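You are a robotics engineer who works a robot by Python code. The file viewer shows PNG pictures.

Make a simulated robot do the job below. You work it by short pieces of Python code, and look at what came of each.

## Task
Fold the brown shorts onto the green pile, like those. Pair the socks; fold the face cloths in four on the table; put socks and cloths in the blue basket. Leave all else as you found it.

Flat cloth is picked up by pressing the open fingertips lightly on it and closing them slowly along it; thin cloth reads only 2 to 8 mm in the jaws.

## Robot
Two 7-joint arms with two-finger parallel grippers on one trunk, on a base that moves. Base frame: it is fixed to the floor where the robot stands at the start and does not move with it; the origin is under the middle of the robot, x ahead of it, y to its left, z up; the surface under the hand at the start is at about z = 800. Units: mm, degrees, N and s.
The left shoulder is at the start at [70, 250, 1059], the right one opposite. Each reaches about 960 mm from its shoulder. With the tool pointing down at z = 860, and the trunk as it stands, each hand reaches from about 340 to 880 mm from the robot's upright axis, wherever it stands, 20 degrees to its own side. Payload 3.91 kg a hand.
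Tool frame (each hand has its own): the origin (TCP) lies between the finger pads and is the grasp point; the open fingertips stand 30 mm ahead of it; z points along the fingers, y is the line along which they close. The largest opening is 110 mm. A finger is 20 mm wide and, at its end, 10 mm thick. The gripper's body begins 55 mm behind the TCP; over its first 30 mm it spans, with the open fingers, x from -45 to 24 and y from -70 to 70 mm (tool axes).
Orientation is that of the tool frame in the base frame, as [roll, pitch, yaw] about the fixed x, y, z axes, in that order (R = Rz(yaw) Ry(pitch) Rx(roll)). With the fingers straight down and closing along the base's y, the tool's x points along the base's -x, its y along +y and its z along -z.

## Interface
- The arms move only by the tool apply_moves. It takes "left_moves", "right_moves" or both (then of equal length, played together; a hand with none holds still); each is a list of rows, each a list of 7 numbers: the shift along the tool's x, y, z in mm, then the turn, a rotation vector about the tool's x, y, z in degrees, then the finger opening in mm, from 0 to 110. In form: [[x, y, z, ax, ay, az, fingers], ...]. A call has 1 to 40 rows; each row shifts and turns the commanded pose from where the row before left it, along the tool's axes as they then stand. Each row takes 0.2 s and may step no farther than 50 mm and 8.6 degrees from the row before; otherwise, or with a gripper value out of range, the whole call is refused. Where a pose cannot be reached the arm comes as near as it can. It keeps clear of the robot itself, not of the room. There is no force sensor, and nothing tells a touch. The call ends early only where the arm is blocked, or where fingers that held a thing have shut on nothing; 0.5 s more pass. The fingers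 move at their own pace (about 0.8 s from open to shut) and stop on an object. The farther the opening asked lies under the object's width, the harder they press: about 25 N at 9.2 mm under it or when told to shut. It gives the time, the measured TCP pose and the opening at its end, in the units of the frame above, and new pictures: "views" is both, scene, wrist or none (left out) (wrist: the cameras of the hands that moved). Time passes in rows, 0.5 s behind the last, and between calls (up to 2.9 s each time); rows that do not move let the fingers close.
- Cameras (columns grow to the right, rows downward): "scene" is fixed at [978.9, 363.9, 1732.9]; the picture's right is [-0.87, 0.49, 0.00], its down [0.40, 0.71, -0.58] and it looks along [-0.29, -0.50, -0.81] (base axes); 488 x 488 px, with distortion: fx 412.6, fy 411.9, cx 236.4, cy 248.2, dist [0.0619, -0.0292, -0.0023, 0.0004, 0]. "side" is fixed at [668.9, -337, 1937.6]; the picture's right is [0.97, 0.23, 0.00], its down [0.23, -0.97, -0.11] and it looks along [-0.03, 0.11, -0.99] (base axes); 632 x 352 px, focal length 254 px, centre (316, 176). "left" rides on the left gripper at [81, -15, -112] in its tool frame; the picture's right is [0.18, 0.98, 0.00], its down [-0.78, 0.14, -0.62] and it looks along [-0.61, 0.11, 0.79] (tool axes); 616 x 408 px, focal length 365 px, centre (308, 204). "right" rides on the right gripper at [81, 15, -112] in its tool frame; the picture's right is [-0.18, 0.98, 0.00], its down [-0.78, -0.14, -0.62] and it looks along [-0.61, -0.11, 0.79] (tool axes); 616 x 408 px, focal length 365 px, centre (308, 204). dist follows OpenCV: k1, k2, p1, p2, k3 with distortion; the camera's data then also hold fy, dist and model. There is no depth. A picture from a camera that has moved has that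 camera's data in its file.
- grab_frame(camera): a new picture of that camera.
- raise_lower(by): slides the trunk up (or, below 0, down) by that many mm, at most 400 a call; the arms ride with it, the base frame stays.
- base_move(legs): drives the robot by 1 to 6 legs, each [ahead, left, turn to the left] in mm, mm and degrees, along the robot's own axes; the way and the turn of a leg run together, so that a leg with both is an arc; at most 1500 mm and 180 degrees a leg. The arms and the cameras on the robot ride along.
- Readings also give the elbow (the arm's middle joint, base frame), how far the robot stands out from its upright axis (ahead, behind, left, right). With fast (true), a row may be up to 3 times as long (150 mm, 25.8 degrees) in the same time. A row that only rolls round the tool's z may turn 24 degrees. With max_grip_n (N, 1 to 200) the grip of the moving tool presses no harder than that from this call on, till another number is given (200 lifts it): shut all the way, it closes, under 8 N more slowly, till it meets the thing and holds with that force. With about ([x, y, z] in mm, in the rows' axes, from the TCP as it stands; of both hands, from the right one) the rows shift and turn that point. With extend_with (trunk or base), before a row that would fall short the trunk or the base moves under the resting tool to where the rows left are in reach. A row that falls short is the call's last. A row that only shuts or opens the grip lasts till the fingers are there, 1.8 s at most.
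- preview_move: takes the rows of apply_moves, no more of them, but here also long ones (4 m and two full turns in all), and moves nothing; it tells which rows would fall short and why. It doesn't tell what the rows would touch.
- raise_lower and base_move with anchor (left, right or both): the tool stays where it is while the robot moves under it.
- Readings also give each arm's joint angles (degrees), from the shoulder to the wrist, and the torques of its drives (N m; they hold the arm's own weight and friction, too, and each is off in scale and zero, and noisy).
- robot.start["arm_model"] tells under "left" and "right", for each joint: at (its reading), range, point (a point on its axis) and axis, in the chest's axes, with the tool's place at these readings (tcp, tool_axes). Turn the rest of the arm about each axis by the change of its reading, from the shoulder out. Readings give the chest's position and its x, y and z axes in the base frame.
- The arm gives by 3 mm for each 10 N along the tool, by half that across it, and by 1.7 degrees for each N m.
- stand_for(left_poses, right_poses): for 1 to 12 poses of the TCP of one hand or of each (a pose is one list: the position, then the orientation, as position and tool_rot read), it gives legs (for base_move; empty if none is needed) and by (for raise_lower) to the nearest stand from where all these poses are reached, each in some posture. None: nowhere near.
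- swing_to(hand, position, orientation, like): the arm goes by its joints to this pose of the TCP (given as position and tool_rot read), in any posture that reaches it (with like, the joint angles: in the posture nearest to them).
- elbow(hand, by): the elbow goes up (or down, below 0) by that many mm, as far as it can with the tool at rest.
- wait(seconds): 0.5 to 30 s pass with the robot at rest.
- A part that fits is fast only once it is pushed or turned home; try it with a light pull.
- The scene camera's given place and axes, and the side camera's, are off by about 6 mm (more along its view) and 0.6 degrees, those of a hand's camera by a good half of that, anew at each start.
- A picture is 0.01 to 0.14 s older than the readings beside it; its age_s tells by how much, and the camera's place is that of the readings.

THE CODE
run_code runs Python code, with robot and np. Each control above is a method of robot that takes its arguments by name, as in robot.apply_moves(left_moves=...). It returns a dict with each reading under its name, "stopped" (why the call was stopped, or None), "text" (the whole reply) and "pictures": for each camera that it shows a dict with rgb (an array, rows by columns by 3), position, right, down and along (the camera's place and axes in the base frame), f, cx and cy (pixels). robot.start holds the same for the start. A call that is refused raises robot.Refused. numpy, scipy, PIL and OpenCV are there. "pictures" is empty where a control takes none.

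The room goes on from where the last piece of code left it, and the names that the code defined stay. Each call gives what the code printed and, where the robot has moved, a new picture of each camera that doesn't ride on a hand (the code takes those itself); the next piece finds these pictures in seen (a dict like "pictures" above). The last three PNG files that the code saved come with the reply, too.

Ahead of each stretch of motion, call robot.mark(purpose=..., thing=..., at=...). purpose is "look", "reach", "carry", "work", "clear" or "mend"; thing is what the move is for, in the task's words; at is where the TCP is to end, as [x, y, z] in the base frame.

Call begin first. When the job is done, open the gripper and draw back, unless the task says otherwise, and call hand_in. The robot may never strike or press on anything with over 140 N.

Request:
begin()

```text
The code runs in /workdir/runs/start0.
time_s: 0.0
left_position: [498.0, -56.8, 1033.1]
left_tool_rot: [-179.8, 0.2, 180.0]
left_gripper_width: 110.0
left_joint angles: [105.8, 11.4, -83.5, 95.7, -73.8, 97.5, -93.8]
left_joint torques: [25.87, 1.38, 9.76, -3.11, 0.07, -0.05, -0.07]
left_elbow: [450.0, 310.0, 1170.1]
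right_position: [412.3, -409.1, 1035.4]
right_tool_rot: [179.8, 0.4, -180.0]
right_gripper_width: 110.0
right_joint angles: [150.0, 77.9, -127.1, 122.1, -69.2, 102.2, -137.3]
right_joint torques: [12.76, -17.52, 9.59, -3.39, -0.02, 0.21, -0.09]
right_elbow: [129.8, -638.0, 1140.0]
trunk travel left (down, up): [-494.0, 446.0]
robot x, y, heading: [4.0, -0.8, 0.2]
stands out: [540.0, 290.0, 370.0, 720.0]
chest position: [3.3, -1.7, 1059.2]
chest axes: [[1.0, 0.0, -0.0033], [0.0, 1.0, 0.0017], [0.0033, -0.0017, 1.0]]
at 0 s; pictures: scene, side
```

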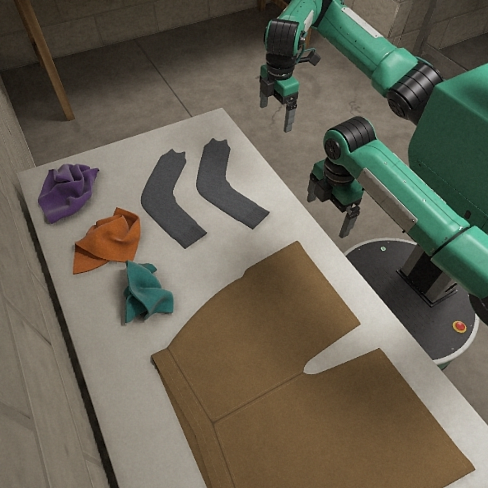

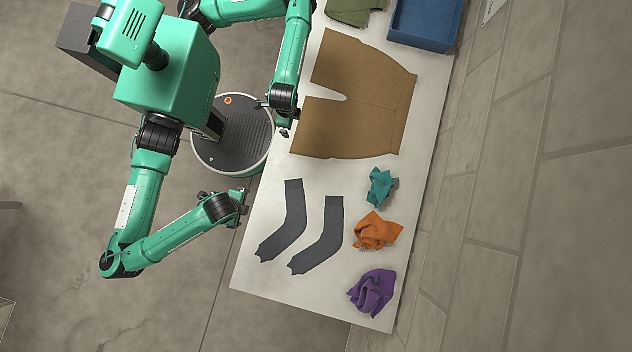

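```python
from PIL import Image
import cv2, json
print(robot.start.keys())
print(robot.start['text'])
print(robot.start['arm_model'])
P=robot.start['pictures']
for k,v in P.items():
    print(k,{a:b for a,b in v.items() if a!='rgb'})
def save(p,name,sc=2,crop=None):
    im=Image.fromarray(p['rgb'] if isinstance(p,dict) else p)
    if crop: im=im.crop(crop)
    im=im.resize((int(im.width*sc),int(im.height*sc)),Image.LANCZOS)
    im.save(name)
save(P['side'],'side.png',3,(200,0,520,352))
save(P['scene'],'scene.png',2)
l=robot.grab_frame(camera='left'); r=robot.grab_frame(camera='right')
print(l.keys()); print(l['text'])
save(np.vstack([l['pictures']['left']['rgb'],r['pictures']['right']['rgb']]),'hands.png',1.5)
```

```text
dict_keys(['stopped', 'text', 'time_s', 'left_position', 'left_tool_rot', 'left_gripper_width', 'left_joint angles', 'left_joint torques', 'left_elbow', 'right_position', 'right_tool_rot', 'right_gripper_width', 'right_joint angles', 'right_joint torques', 'right_elbow', 'trunk travel left (down, up)', 'robot x, y, heading', 'stands out', 'chest position', 'chest axes', 'pictures', 'arm_model'])
time_s: 0.0
left_position: [498.0, -56.8, 1033.1]
left_tool_rot: [-179.8, 0.2, 180.0]
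left_gripper_width: 110.0
left_joint angles: [105.8, 11.4, -83.5, 95.7, -73.8, 97.5, -93.8]
left_joint torques: [25.87, 1.38, 9.76, -3.11, 0.07, -0.05, -0.07]
left_elbow: [450.0, 310.0, 1170.1]
right_position: [412.3, -409.1, 1035.4]
right_tool_rot: [179.8, 0.4, -180.0]
right_gripper_width: 110.0
right_joint angles: [150.0, 77.9, -127.1, 122.1, -69.2, 102.2, -137.3]
right_joint torques: [12.76, -17.52, 9.59, -3.39, -0.02, 0.21, -0.09]
right_elbow: [129.8, -638.0, 1140.0]
trunk travel left (down, up): [-494.0, 446.0]
robot x, y, heading: [4.0, -0.8, 0.2]
stands out: [540.0, 290.0, 370.0, 720.0]
chest position: [3.3, -1.7, 1059.2]
chest axes: [[1.0, 0.0, -0.0033], [0.0, 1.0, 0.0017], [0.0033, -0.0017, 1.0]]
{'left': {'at': [105.84, 11.44, -83.51, 95.69, -73.82, 97.48, -93.77], 'range': [[-66.0, 170.0], [-23.0, 147.0], [-147.0, 147.0], [2.0, 144.0], [-164.0, 164.0], [-115.0, 115.0], [-172.0, 172.0]], 'point': [[66.5, 176.2, 0.2], [66.5, 251.8, 0.1], [179.6, 275.7, 32.6], [446.5, 311.9, 111.5], [473.1, 196.9, 133.5], [489.3, -51.8, 168.0], [489.8, -52.2, 113.0]], 'axis': [[0.0, -1.0, 0.0017], [-0.2762, 0.0016, 0.9611], [-0.942, -0.1988, -0.2703], [0.2959, -0.1124, -0.9486], [-0.0641, 0.9885, -0.1371], [0.9978, 0.066, 0.0097], [-0.0102, 0.0064, 0.9999]], 'slides': [False, False, False, False, False, False, False], 'tcp': [491.2, -53.0, -22.0], 'tool_axes': [[-0.9999, -0.0003, -0.0102], [-0.0002, 1.0, -0.0064], [0.0102, -0.0064, -0.9999]]}, 'right': {'at': [149.96, 77.88, -127.06, 122.12, -69.15, 102.19, -137.32], 'range': [[-66.0, 170.0], [-23.0, 147.0], [-147.0, 147.0], [2.0, 144.0], [-164.0, 164.0], [-115.0, 115.0], [-172.0, 172.0]], 'point': [[66.5, -172.6, 0.8], [66.5, -248.2, 1.0], [79.1, -365.5, 23.0], [126.6, -635.8, 82.0], [222.8, -572.2, 115.3], [403.0, -405.6, 170.9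], [403.7, -405.6, 115.9]], 'axis': [[0.0, -1.0, 0.0017], [0.8673, -0.0009, -0.4978], [0.1045, -0.9774, 0.1838], [-0.3987, 0.1281, 0.9081], [0.7161, 0.6621, 0.221], [-0.6773, 0.7356, -0.0093], [0.0137, 0.0, -0.9999]], 'slides': [False, False, False, False, False, False, False], 'tcp': [405.6, -405.6, -19.1], 'tool_axes': [[-0.9999, 0.0007, -0.0137], [0.0007, 1.0, 0.0], [0.0137, 0.0, -0.9999]]}}
scene {'position': array([ 978.9,  363.9, 1732.9]), 'right': array([-0.8689,  0.4949,  0.    ]), 'down': array([ 0.4032,  0.7079, -0.5799]), 'along': array([-0.287 , -0.5039, -0.8147]), 'f': 412.6, 'cx': 236.4, 'cy': 248.2, 'fy': 411.9, 'dist': array([ 0.0619, -0.0292, -0.0023,  0.0004,  0.    ]), 'model': 'radial', 'age_s': 0.086}
right {'position': array([ 331.3, -394.8, 1147.9]), 'right': array([0.1778, 0.9841, 0.0044]), 'down': array([ 0.7716, -0.1421,  0.6201]), 'along': array([ 0.6108, -0.1068, -0.7845]), 'f': 364.8, 'cx': 308.0, 'cy': 204.0, 'age_s': 0.033}
left {'position': array([ 415.4,  -71.9, 1145.5]), 'right': array([-0.1795,  0.9838, -0.0039]), 'down': array([0.7735, 0.1436, 0.6173]), 'along': array([ 0.6078,  0.1079, -0.7867]), 'f': 364.8, 'cx': 308.0, 'cy': 204.0, 'age_s': 0.03}
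side {'position': array([ 668.9, -337. , 1937.6]), 'right': array([0.972 , 0.2348, 0.    ]), 'down': array([ 0.2333, -0.966 , -0.1117]), 'along': array([-0.0262,  0.1086, -0.9937]), 'f': 254.0, 'cx': 316.0, 'cy': 176.0, 'age_s': 0.099}
dict_keys(['stopped', 'text', 'taken', 'pictures'])
taken
at 0 s; pictures: side.png, scene.png, hands.png
```

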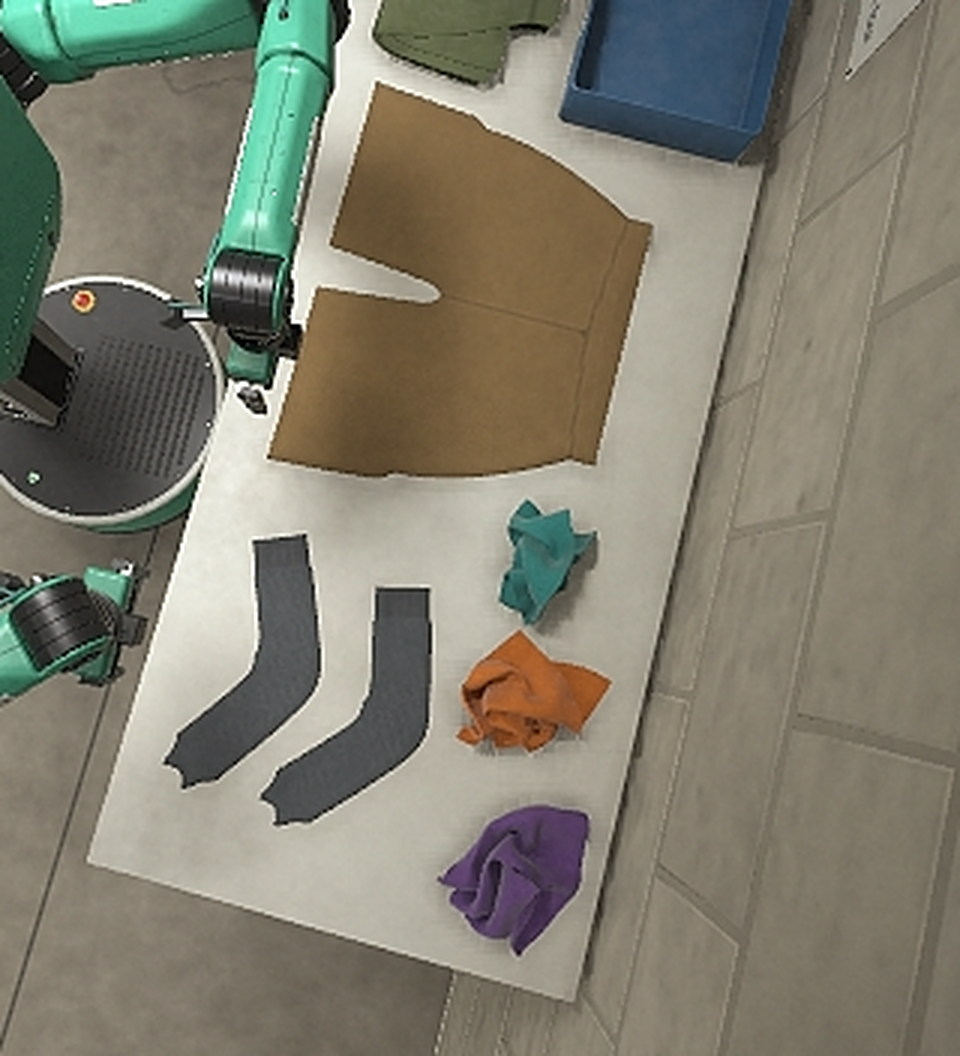

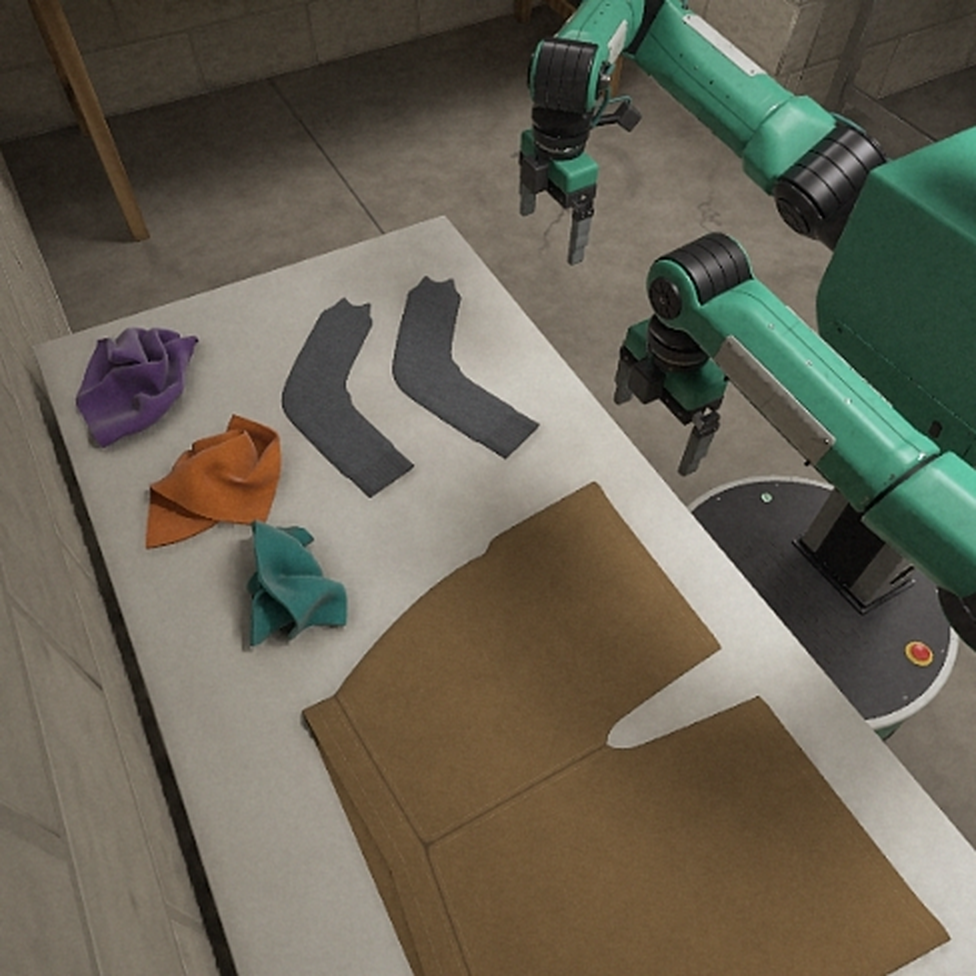

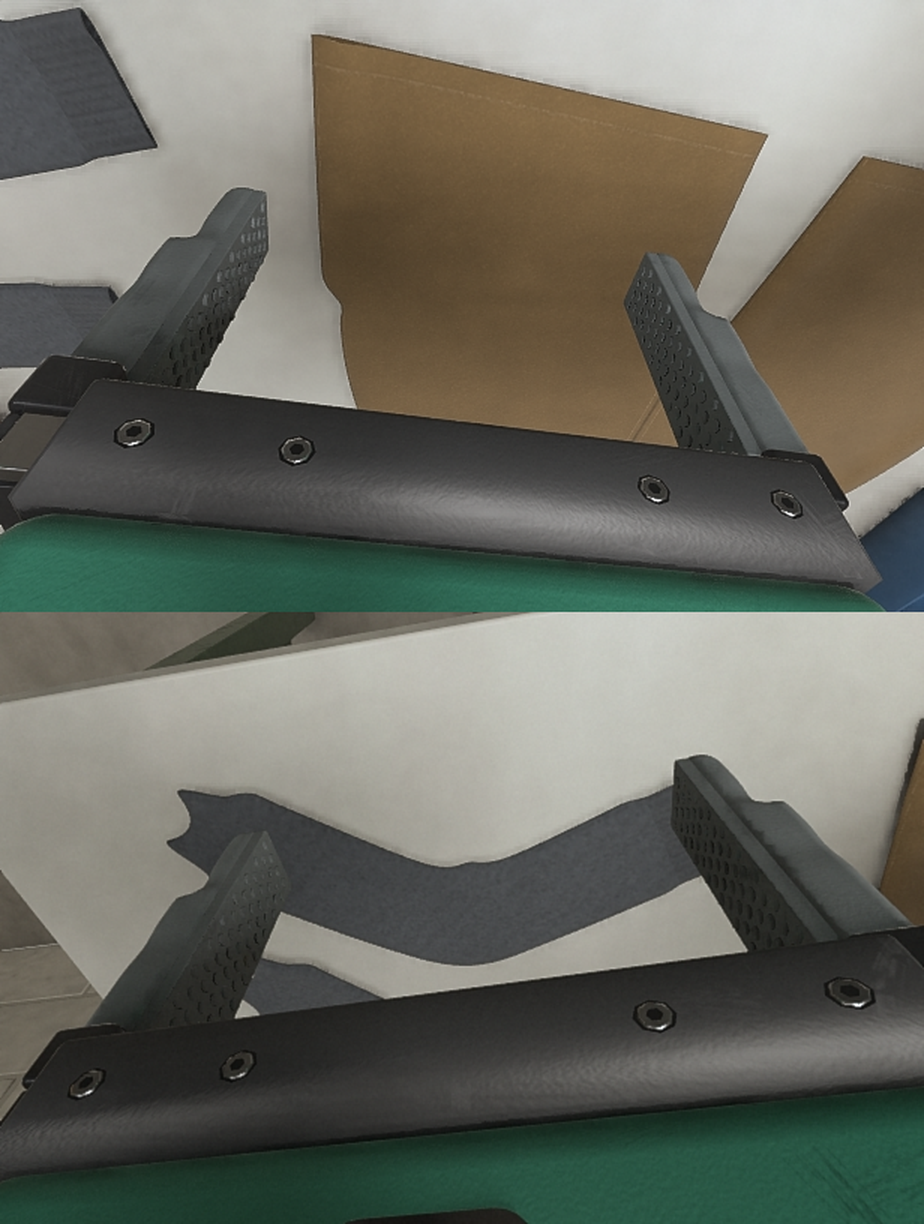

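```python
from PIL import ImageDraw
from scipy.spatial.transform import Rotation as Rot
def cam(p):
    R=np.array([p['right'],p['down'],p['along']],float)
    U,_,Vt=np.linalg.svd(R); R=U@Vt
    K=np.array([[p['f'],0,p['cx']],[0,p.get('fy',p['f']),p['cy']],[0,0,1.]])
    d=np.array(p.get('dist',np.zeros(5)),float)
    return R,K,d,np.array(p['position'],float)
def proj(p,X):
    R,K,d,c=cam(p); X=np.asarray(X,float).reshape(-1,3)
    Y=(X-c)@R.T
    z=np.maximum(Y[:,2],1e-3); x=Y[:,0]/z;y=Y[:,1]/z
    r2=np.minimum(x*x+y*y,2); f=1+d[0]*r2+d[1]*r2**2+d[4]*r2**3
    xd=x*f+2*d[2]*x*y+d[3]*(r2+2*x*x); yd=y*f+d[2]*(r2+2*y*y)+2*d[3]*x*y
    return np.stack([K[0,0]*xd+K[0,2],K[1,1]*yd+K[1,2]],1)
def ray(p,u,v):
    R,K,d,c=cam(p)
    q=cv2.undistortPoints(np.array([[[u,v]]],float),K,d)[0,0]
    r=R.T@np.array([q[0],q[1],1]); return c,r/np.linalg.norm(r)
def bp(p,u,v,z=800):
    c,r=ray(p,u,v); return c+r*(z-c[2])/r[2]
def tri(*obs):
    A=np.zeros((3,3));b=np.zeros(3);rs=[]
    for p,u,v in obs:
        c,r=ray(p,u,v);M=np.eye(3)-np.outer(r,r);A+=M;b+=M@c;rs.append((c,M))
    X=np.linalg.solve(A,b); return X,[round(float(np.linalg.norm(M@(X-c))),1) for c,M in rs]
def ortho(p,xr=(350,1150),yr=(-950,950),s=1.0,z=800,grid=100,raw=False):
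    # picture: up = +x, left = +y
    xs=np.arange(xr[1],xr[0],-1/s); ys=np.arange(yr[1],yr[0],-1/s)
    Yg,Xg=np.meshgrid(ys,xs)
    uv=proj(p,np.stack([Xg.ravel(),Yg.ravel(),np.full(Xg.size,z)],1)).reshape(*Xg.shape,2).astype(np.float32)
    im=cv2.remap(p['rgb'],uv[...,0],uv[...,1],cv2.INTER_CUBIC)
    if raw: return im
    im=Image.fromarray(im); d=ImageDraw.Draw(im,'RGBA')
    if grid:
        for x in range(int(np.ceil(xr[0]/grid)*grid),int(xr[1])+1,grid):
            d.line([(0,(xr[1]-x)*s),(im.width,(xr[1]-x)*s)],fill=(255,255,0,90)); d.text((2,(xr[1]-x)*s+1),str(x),fill=(255,0,0,255))
        for y in range(int(np.ceil(yr[0]/grid)*grid),int(yr[1])+1,grid):
            d.line([((yr[1]-y)*s,0),((yr[1]-y)*s,im.height)],fill=(255,255,0,90)); d.text(((yr[1]-y)*s+2,2),str(y),fill=(255,0,0,255))
    return np.array(im)
Image.fromarray(ortho(P['side'],s=.8,yr=(-950,1050))).save('o1.png')
Image.fromarray(ortho(P['scene'],s=.8,yr=(-950,1050))).save('o2.png')
save(P['side'],'o3.png',6,(300,0,480,70))
# table height by triangulation
print(tri((P['scene'],443/2,216/2),(P['side'],200+88/3,860/3)))
print(tri((P['scene'],597/2,482/2),(P['side'],200+268/3,458/3),(P['left'],312/1.5,35/1.5)))
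print(tri((P['scene'],720/2,649/2),(P['side'],200+316/3,288/3),(P['left'],768/1.5,134/1.5)))
print(tri((P['scene'],759/2,696/2),(P['side'],200+330/3,244/3),(P['left'],864/1.5,156/1.5)))
print(tri((P['scene'],950/2,938/2),(P['side'],200+377/3,82/3)))
print(tri((P['scene'],303/2,712/2),(P['side'],200+596/3,464/3)))
```

```text
(array([ 396.33713081, -759.95094587,  817.15272648]), [3.1, 3.1])
(array([ 497.31997127, -140.25515045,  817.94073001]), [2.1, 1.1, 1.5])
(array([505.18782693, 137.31171913, 809.24206635]), [1.3, 1.7, 0.7])
(array([507.74585951, 206.92027751, 811.81908382]), [1.0, 3.3, 2.7])
(array([517.96856072, 483.49055451, 821.89948181]), [0.3, 0.3])
(array([975.70921785, -34.4128798 , 819.15009027]), [0.6, 0.6])
at 0 s; pictures: o1.png, o2.png, o3.png
```

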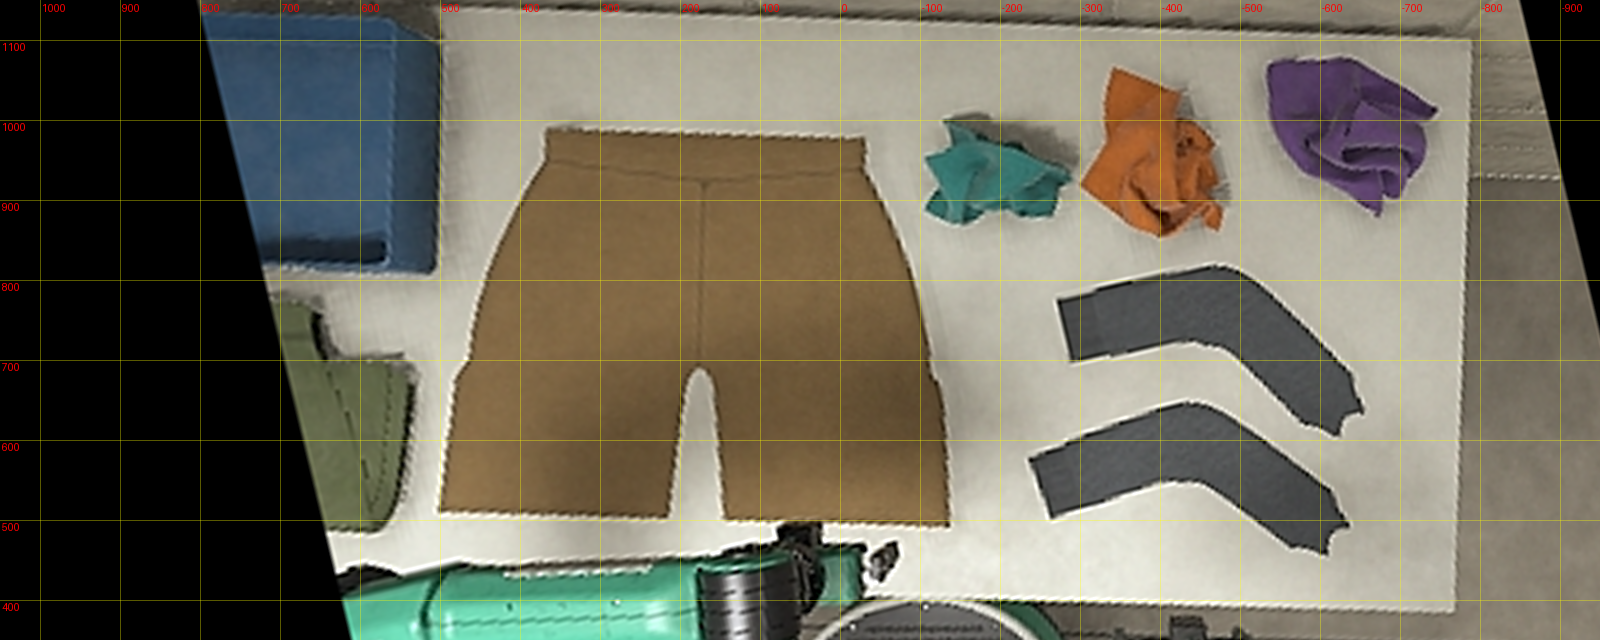

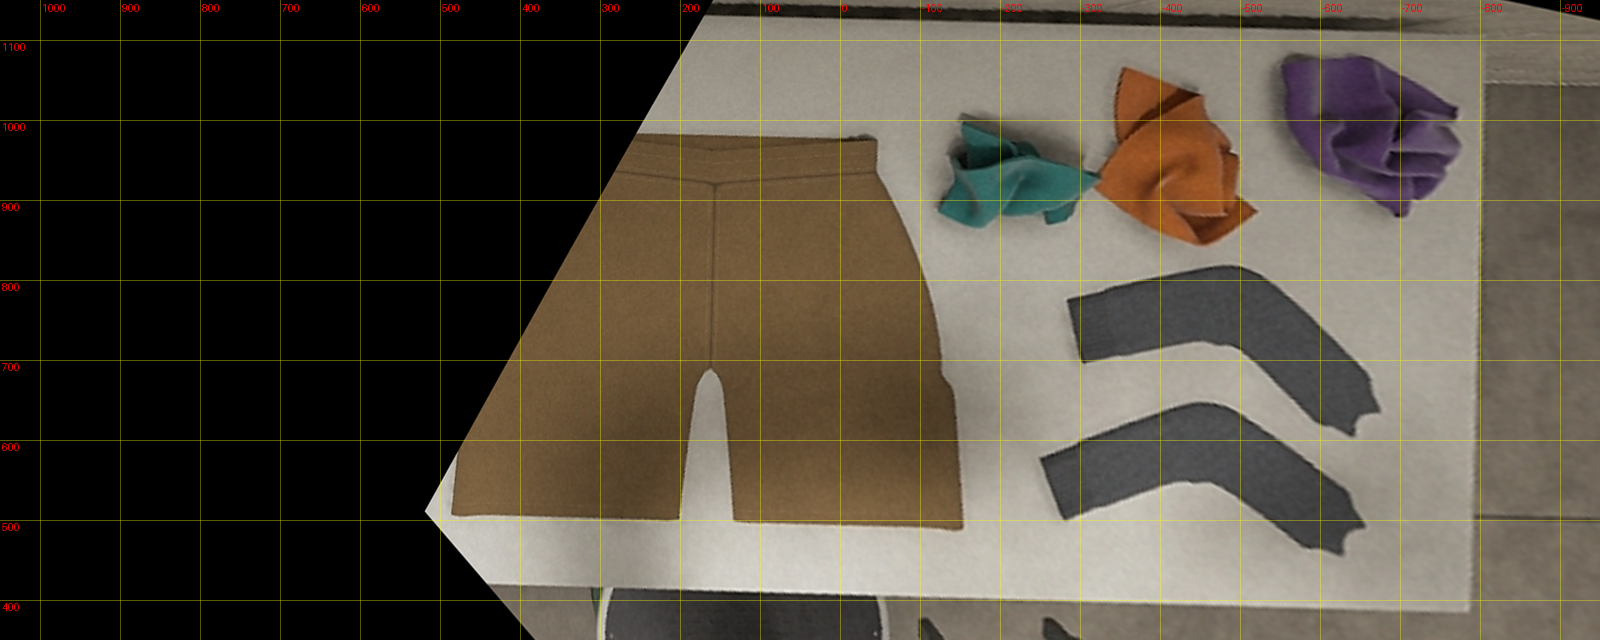

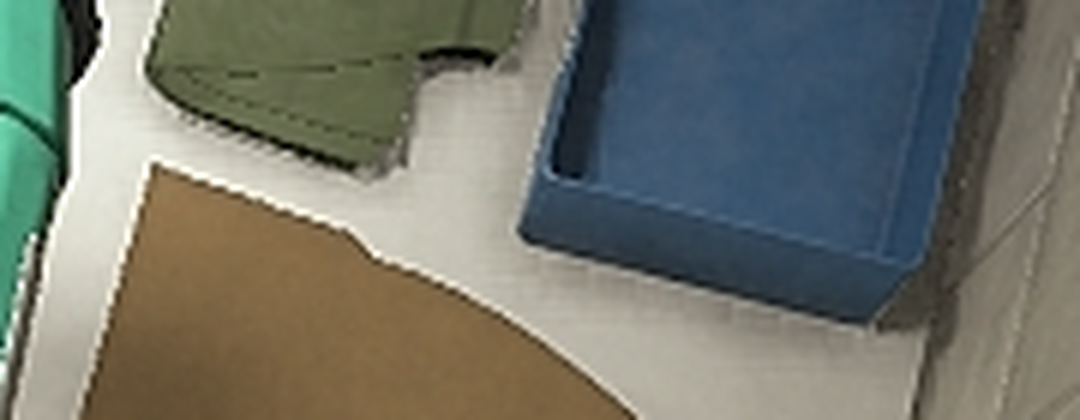

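```python
import time
from scipy.spatial.transform import Slerp
S=dict(robot.start)
GR={'left':110.,'right':110.}
def upd(r):
    for k,v in r.items():
        if k not in('pictures',): S[k]=v
    return r
def pos(h): return np.array(S[h+'_position'],float)
def rot(h): return Rot.from_euler('xyz',S[h+'_tool_rot'],degrees=True)
D0=Rot.from_matrix(np.diag([-1.,1,-1]))
def down(yaw=0,lean=0,side=0):
    # lean>0: fingertips point ahead (along yaw direction); side>0: fingertips point to the left of it
    return Rot.from_euler('z',yaw,degrees=True)*Rot.from_euler('x',side,degrees=True)*Rot.from_euler('y',-lean,degrees=True)*D0
def rpy(R): return list(R.as_euler('xyz',degrees=True))
def rows_from(h,poses,start=None):
    p,R=start if start else (pos(h),rot(h)); out=[]
    for q,Q,g in poses:
        out.append([*map(float,R.inv().apply(np.asarray(q,float)-p)),*map(float,(R.inv()*Q).as_rotvec(degrees=True)),float(g)])
        p,R=np.asarray(q,float),Q
    return out
def nsteps(a,b,v=45,w=8):
    return max(1,int(np.ceil(max(np.linalg.norm(np.array(b[0])-a[0])/v,np.degrees((a[1].inv()*b[1]).magnitude())/w)-1e-6)))
def seg(a,b,n=None,v=45,w=8):
    n=n or nsteps(a,b,v,w); rv=(a[1].inv()*b[1]).as_rotvec()
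    return [(np.array(a[0],float)+(np.array(b[0],float)-a[0])*t,a[1]*Rot.from_rotvec(rv*t),b[2]) for t in np.arange(1,n+1)/n]
def cur(h): return (pos(h),rot(h),GR[h])
def path(h,wps,v=45,w=8):
    a=cur(h);out=[]
    for b in wps:
        out+=seg(a,b[:3],None,b[3] if len(b)>3 else v,w); a=b[:3]; a=(np.array(a[0],float),a[1],a[2])
    return out
def brief(r=None):
    print('t',S['time_s'],'stopped',S['stopped'],'base',S['robot x, y, heading'],'chest',S['chest position'])
    for h in('left','right'): print(' ',h,S[h+'_position'],S[h+'_tool_rot'],'w',S[h+'_gripper_width'],'elb',S[h+'_elbow'],'q',S[h+'_joint angles'])
def mk(L=None,R=None):
    kw={}
    if L and R:
        n=max(len(L),len(R)); L=L+[L[-1]]*(n-len(L)); R=R+[R[-1]]*(n-len(R))
    if L: kw['left_moves']=rows_from('left',L)
    if R: kw['right_moves']=rows_from('right',R)
    return kw
def pv(L=None,R=None):
    r=robot.preview_move(**mk(L,R)); print(r['text']); return r
def go(L=None,R=None,quiet=False,**k):
    r=upd(robot.apply_moves(**mk(L,R),**k))
    if L: GR['left']=L[-1][2]
    if R: GR['right']=R[-1][2]
    if not quiet: brief()
    if r['stopped']: print('STOPPED',r['text'][:600])
    return r
def grab(c): return robot.grab_frame(camera=c)['pictures'][c]
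L=path('left',[([470,250,1100],down(15,-5),110),([440,620,1130],down(10,-12),110)])
pv(L)
print(robot.stand_for(left_poses=[[960,350,830]+rpy(down(0))],right_poses=[[960,-20,830]+rpy(down(0))])['text'])
```

```text
left hand would fall short: row 16, 17 (row 16: joint 3, 6 at its end (1 is at the shoulder); short by 25.0 mm and 1.0 degrees; another posture of the arm reaches the last pose; with extend_with the robot looks for a place from which the rows are in reach)
legs: [[300.0, 75.0, 0.0]]
by: 0.0
at 0 s; pictures: scene, side
```

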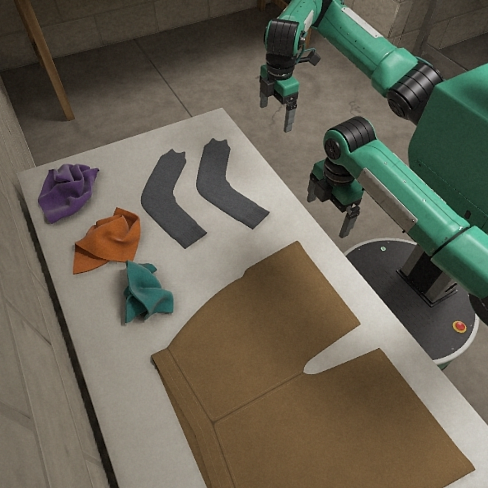

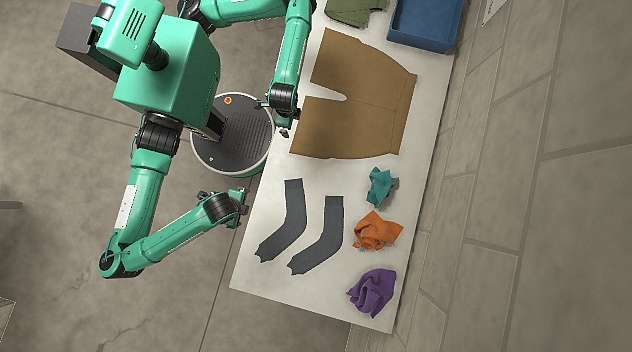

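```python
AM=robot.start['arm_model']
def fk(h,q,full=False):
    m=AM[h]; R=np.eye(3); t=np.zeros(3); pts=[];axs=[]
    for i in range(7):
        a=np.array(m['axis'][i]);a=a/np.linalg.norm(a);p=np.array(m['point'][i])
        pts.append(R@p+t);axs.append(R@a)
        Ri=Rot.from_rotvec(a*np.radians(q[i]-m['at'][i])).as_matrix()
        t=R@(p-Ri@p)+t; R=R@Ri
    tcp=R@np.array(m['tcp'])+t; T=R@np.array(m['tool_axes']).T
    return (tcp,T,np.array(pts),np.array(axs)) if full else (tcp,T)
for h in AM:
    pts=np.array(AM[h]['point']); print(np.linalg.norm(pts[3]-pts[1]),np.linalg.norm(pts[5]-pts[3]),np.linalg.norm(pts[5]-AM[h]['tcp']))
for w in [([470,620,1080],down(10,0)),([480,600,1080],down(20,-5)),([470,620,1060],down(10,-10)),([500,620,1100],down(0,0))]:
    pv(path('left',[(w[0],w[1],110)]))
# robot's own geometry
print('estop',tri((P['scene'],459.5,326.5),(P['side'],200+83/3,299/3)))
print('led',tri((P['scene'],383,248.5),(P['side'],200+33/3,477/3)))
save(P['side'],'a.png',5,(90,0,290,200)); save(P['scene'],'b.png',4,(300,50,488,400))
save(P['right'],'c.png',2)
```

```text
400.5271151869746 370.54254816417506 190.01328900895328
400.5081397425026 370.52963444237486 190.01778864095857
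every row is in reach
every row is in reach
every row is in reach
left hand would fall short: row 16 (row 16: joint 6, 7 at its end (1 is at the shoulder); short by 11.0 mm and 0.0 degrees; another posture of the arm reaches the last pose; with extend_with the robot looks for a place from which the rows are in reach)
estop (array([-64.86519945, 199.19930569, 307.40718016]), [3.9, 3.9])
led (array([ -64.11285635, -211.94251165,  302.65353527]), [2.5, 2.5])
at 0 s; pictures: scene, side, a.png, b.png, c.png
```

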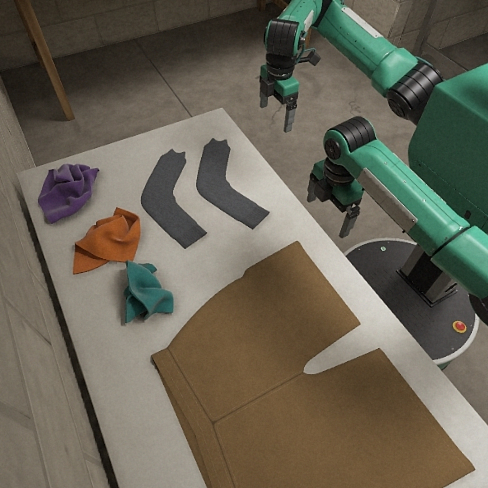

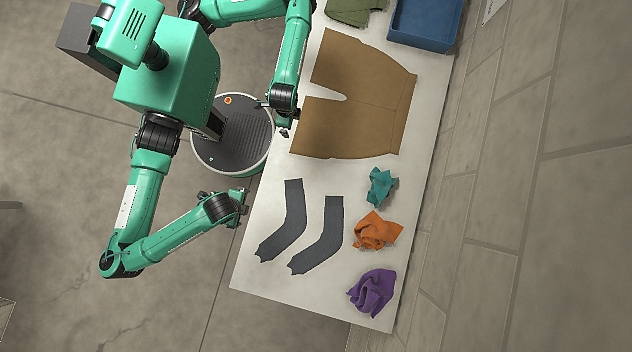

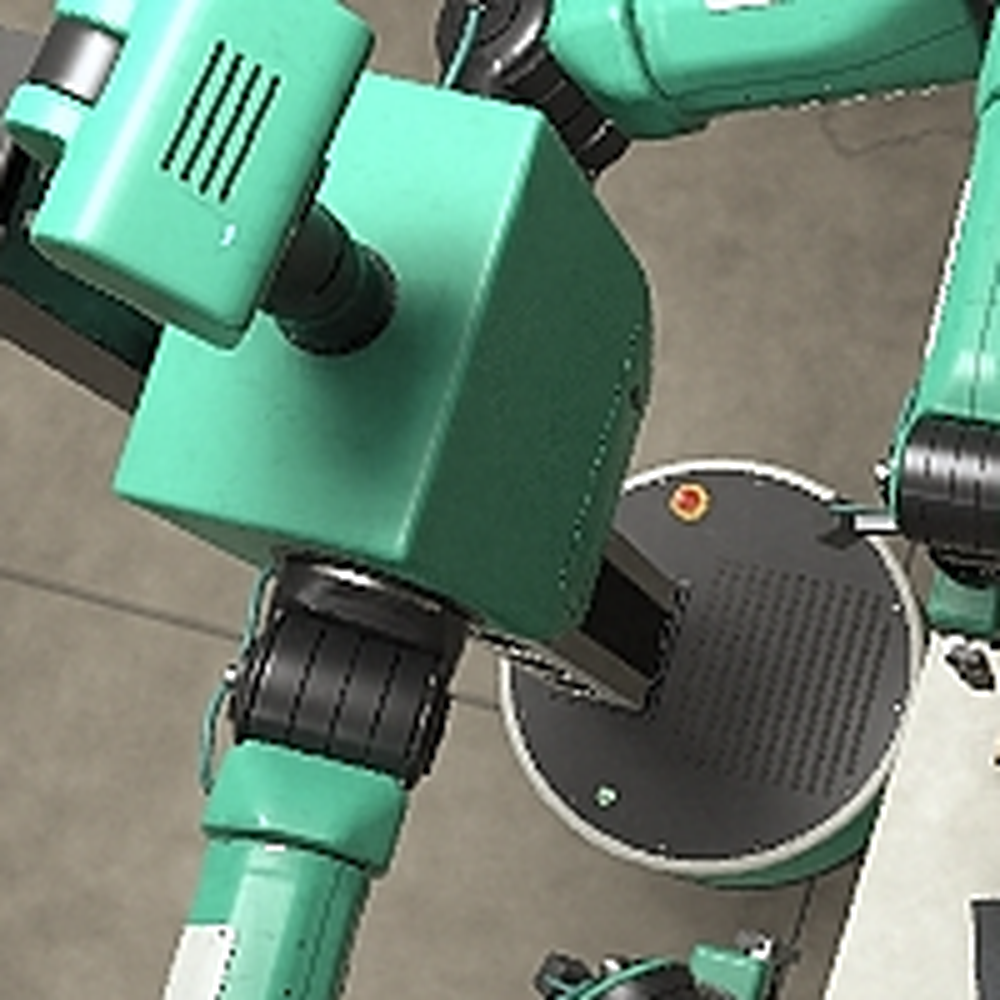

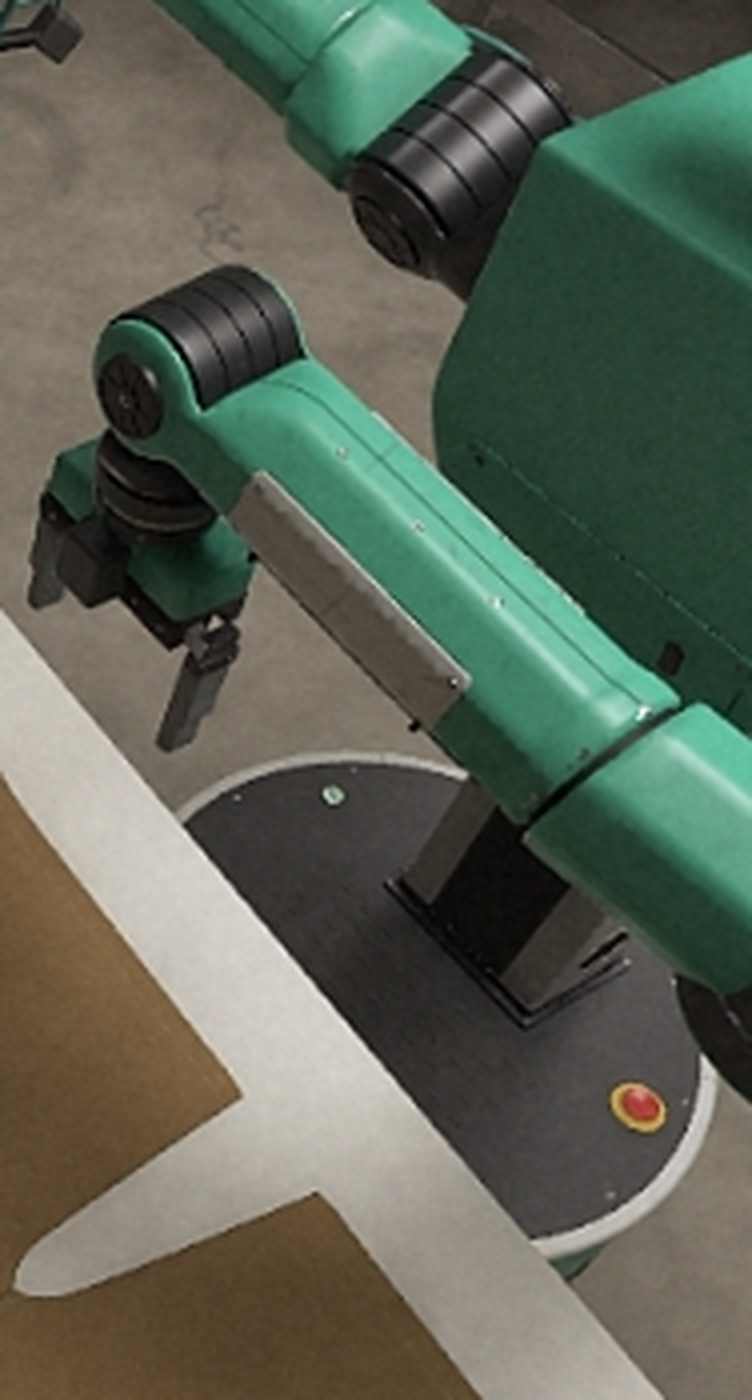

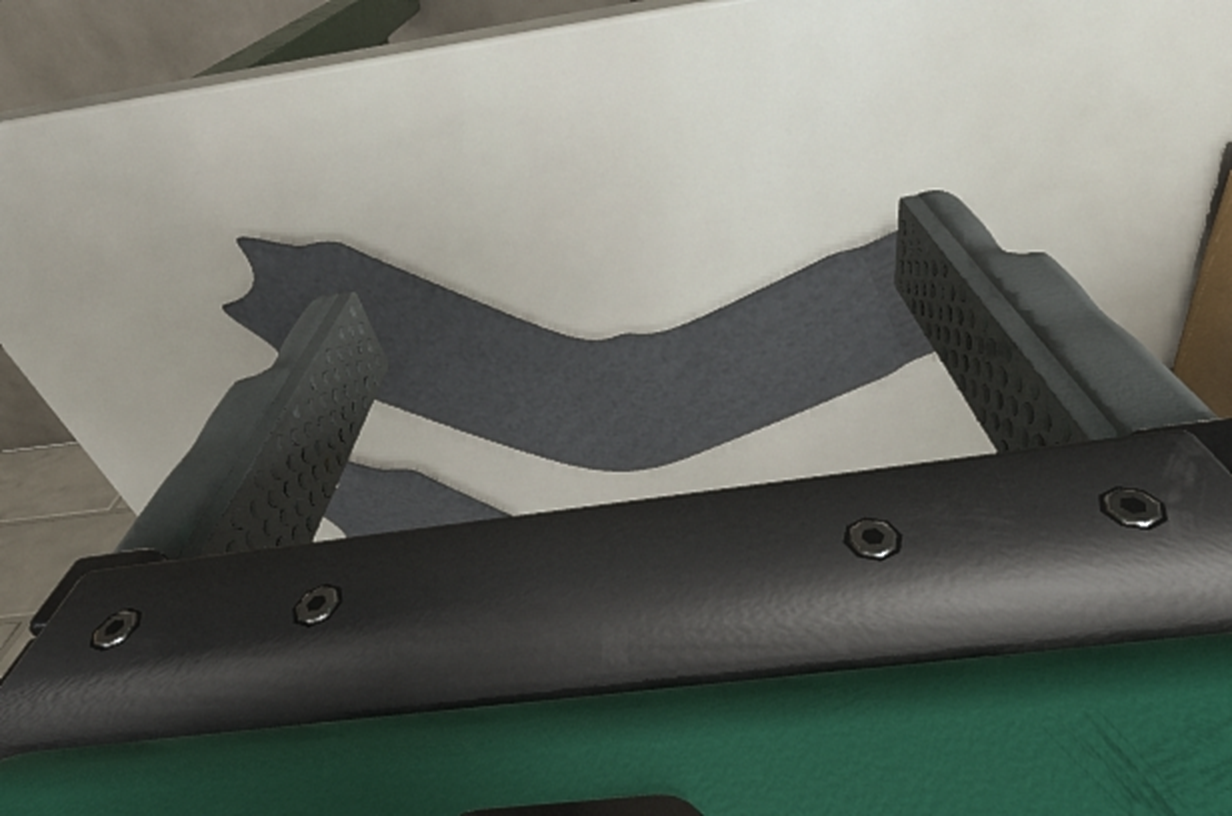

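```python
robot.mark(purpose='look',thing='green pile',at=[450,640,1150])
upd(robot.raise_lower(by=140)); brief()
L=path('left',[([450,640,1150],down(0,-5),110)])
r=pv(L)
if 'every row' in r['text']:
    go(L)
    pl1=grab('left'); save(pl1,'a.png',2)
    Image.fromarray(ortho(pl1,xr=(380,1000),yr=(300,1050),s=1.5,z=820)).save('b.png')
```

```text
t 2.2 stopped None base [4.0, -0.8, 0.2] chest [4.2, -2.2, 1198.1]
  left [498.5, -56.8, 1172.6] [-179.9, 0.1, 180.0] w 110.0 elb [450.1, 310.1, 1309.0] q [105.9, 11.5, -83.5, 95.7, -73.7, 97.5, -93.8]
  right [412.3, -409.6, 1174.6] [179.7, 0.3, 180.0] w 110.0 elb [130.1, -638.1, 1279.0] q [150.3, 77.9, -127.4, 122.2, -69.0, 102.2, -137.4]
left hand would fall short: row 16 (row 16: joint 6, 7 at its end (1 is at the shoulder); short by 17.0 mm and 0.0 degrees; another posture of the arm reaches the last pose; with extend_with the robot looks for a place from which the rows are in reach)
at 2 s; pictures: scene, side
```

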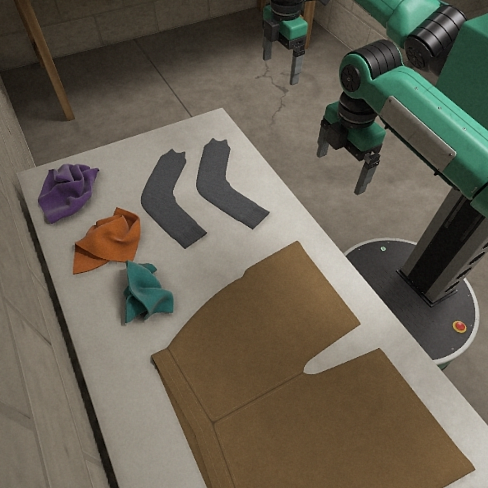

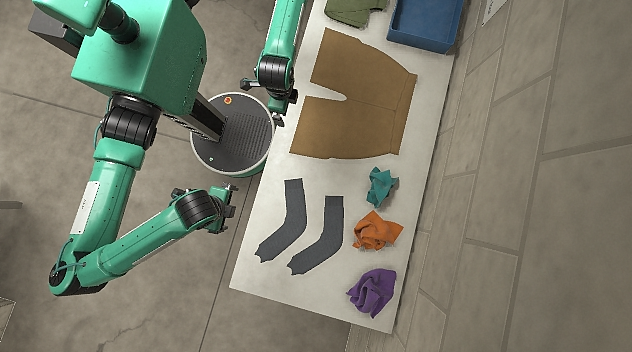

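```python
robot.mark(purpose='look',thing='green pile',at=[480,570,1150])
L=path('left',[([480,570,1150],down(35,-5),110)])
r=pv(L)
if 'every row' in r['text']:
    go(L)
    pl1=grab('left'); save(pl1,'a.png',2)
    Image.fromarray(ortho(pl1,xr=(380,1000),yr=(300,1050),s=1.5,z=820)).save('b.png')
```

```text
every row is in reach
t 6.1 stopped None base [4.0, -0.8, 0.2] chest [3.0, 0.4, 1199.0]
  left [478.5, 570.9, 1150.0] [-179.9, -5.0, -145.2] w 110.0 elb [144.2, 642.9, 1219.9] q [104.0, 81.8, -84.7, 94.7, -82.2, 112.0, -130.2]
  right [412.6, -407.5, 1176.0] [179.8, 0.4, 180.0] w 110.0 elb [130.1, -637.9, 1280.0] q [150.2, 77.8, -127.5, 122.0, -69.1, 102.0, -137.5]
at 6 s; pictures: scene, side, a.png, b.png
```

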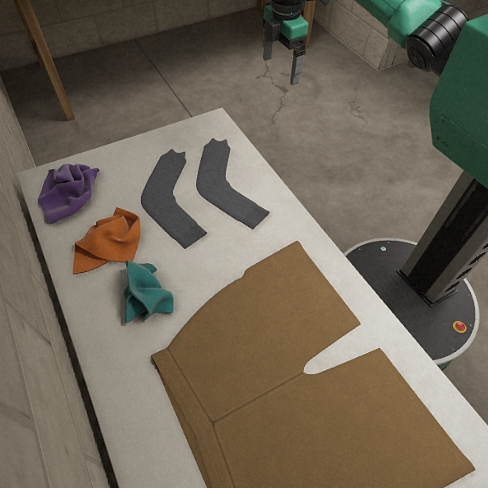

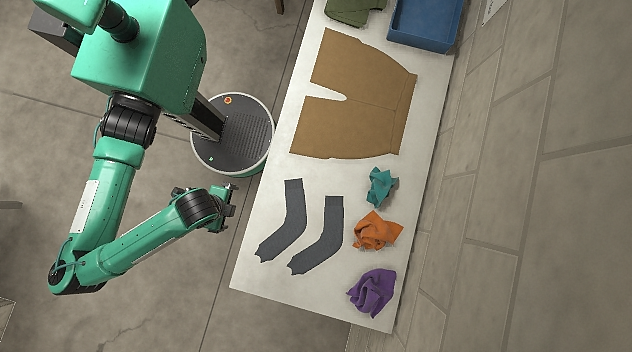

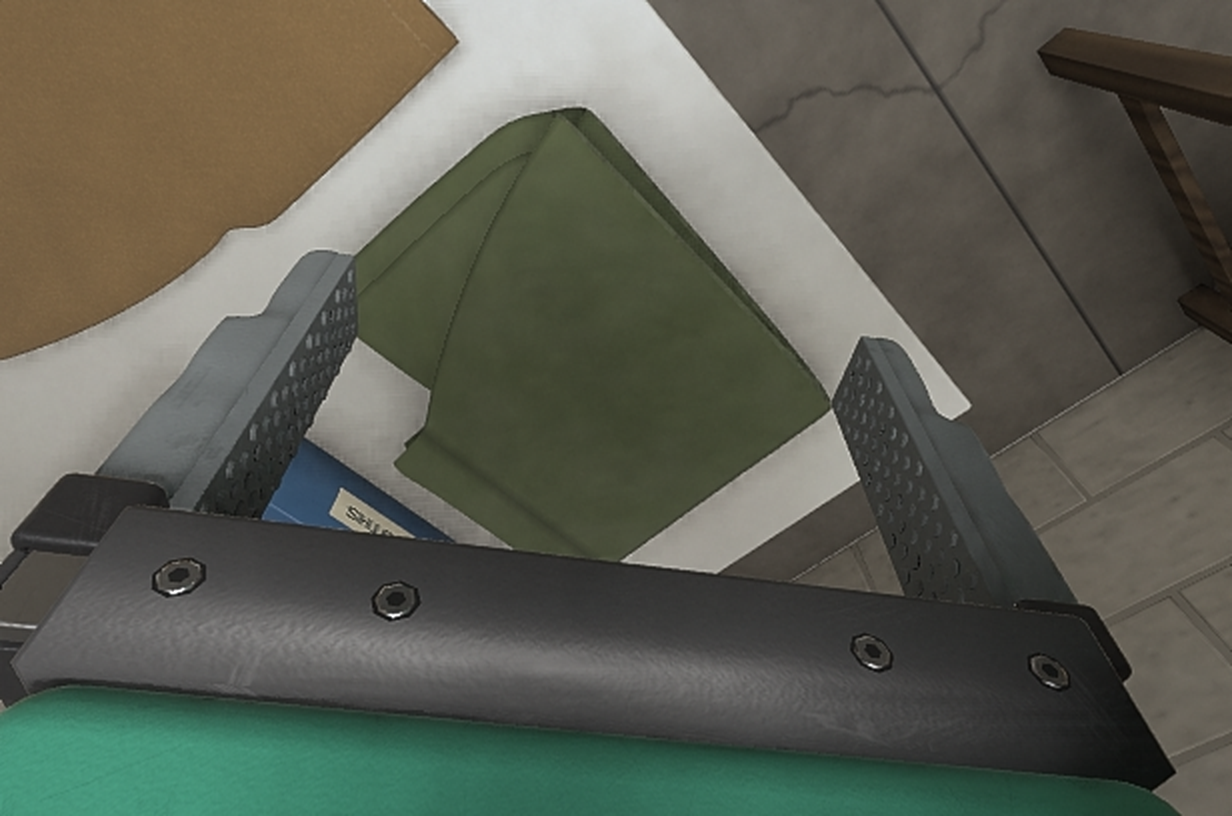

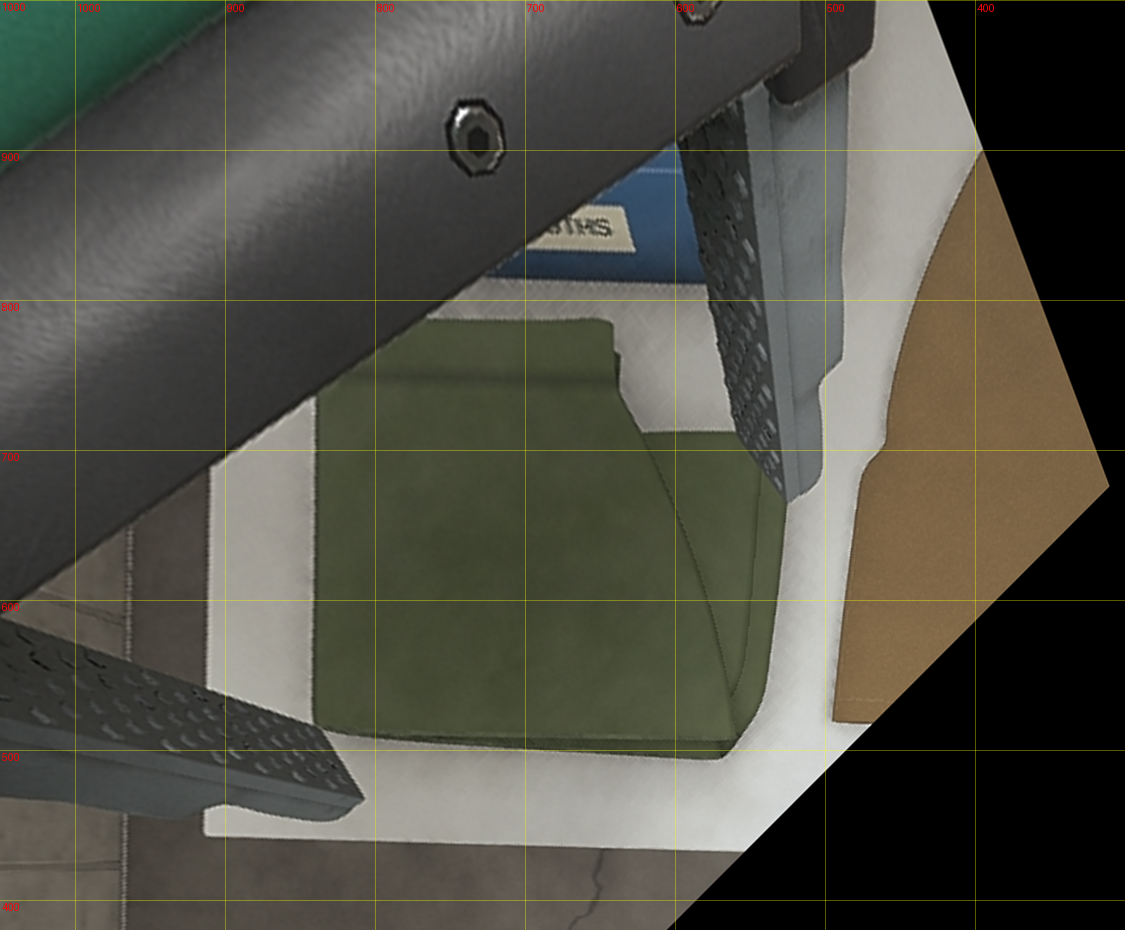

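```python
print('hem L corner',tri((P['scene'],950/2,938/2),(P['side'],200+377/3,82/3),(pl1,458/2,41/2)))
print('pile waist corner',tri((P['side'],300+520/6,55/6),(pl1,394/2,463/2)))
print('pile near corner',tri((P['side'],300+147/6,70/6),(pl1,585/2,108/2)))
print('pile notch',tri((P['side'],300+420/6,58/6),(pl1,430/2,388/2)))
def hyp(poses,b):
    # poses in world for a robot standing at b=(x,y,heading,chest z) -> same poses relative to the robot as it stands now
    x0,y0,h0=S['robot x, y, heading']; z0=S['chest position'][2]
    T=Rot.from_euler('z',h0-b[2],degrees=True)
    return [(T.apply(np.array(p,float)-[b[0],b[1],b[3]])+[x0,y0,z0],T*R,g) for p,R,g in poses]
def pvh(L,R,b):
    try: return robot.preview_move(**mk(hyp(L,b) if L else None,hyp(R,b) if R else None))
    except robot.Refused as e: return {'text':'REFUSED '+str(e)}
r=pv([([550,0,1000],down(30),110)],[([550,0,1000],down(-30),110)]); print(r.keys())
r=pv([([150,0,1000],down(30),110)])
```

```text
hem L corner (array([517.56284704, 489.2421883 , 816.22844941]), [5.6, 1.3, 6.7])
pile waist corner (array([779.29803012, 640.94622929, 825.12500623]), [0.7, 0.7])
pile near corner (array([494.24549437, 569.11106495, 812.90089957]), [2.2, 2.2])
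pile notch (array([703.42367605, 618.09547445, 828.4460363 ]), [1.9, 1.9])
left hand would fall short: row 1 (row 1: the arm would meet the other arm; short by 39.0 mm and 0.0 degrees; another posture of the arm reaches the last pose; with extend_with the robot looks for a place from which the rows are in reach)
right hand would fall short: row 1 (row 1: the arm would meet the other arm; short by 30.0 mm and 2.0 degrees; another posture of the arm reaches the last pose; with extend_with the robot looks for a place from which the rows are in reach)
dict_keys(['stopped', 'text', 'left hand would fall short', 'right hand would fall short', 'pictures'])
left hand would fall short: row 1 (row 1: joint 4 at its end (1 is at the shoulder); short by 360.0 mm and 3.0 degrees; the last pose is in reach with the trunk moved by 250.0 mm; with extend_with the robot looks for a place from which the rows are in reach)
at 6 s; pictures: scene, side
```

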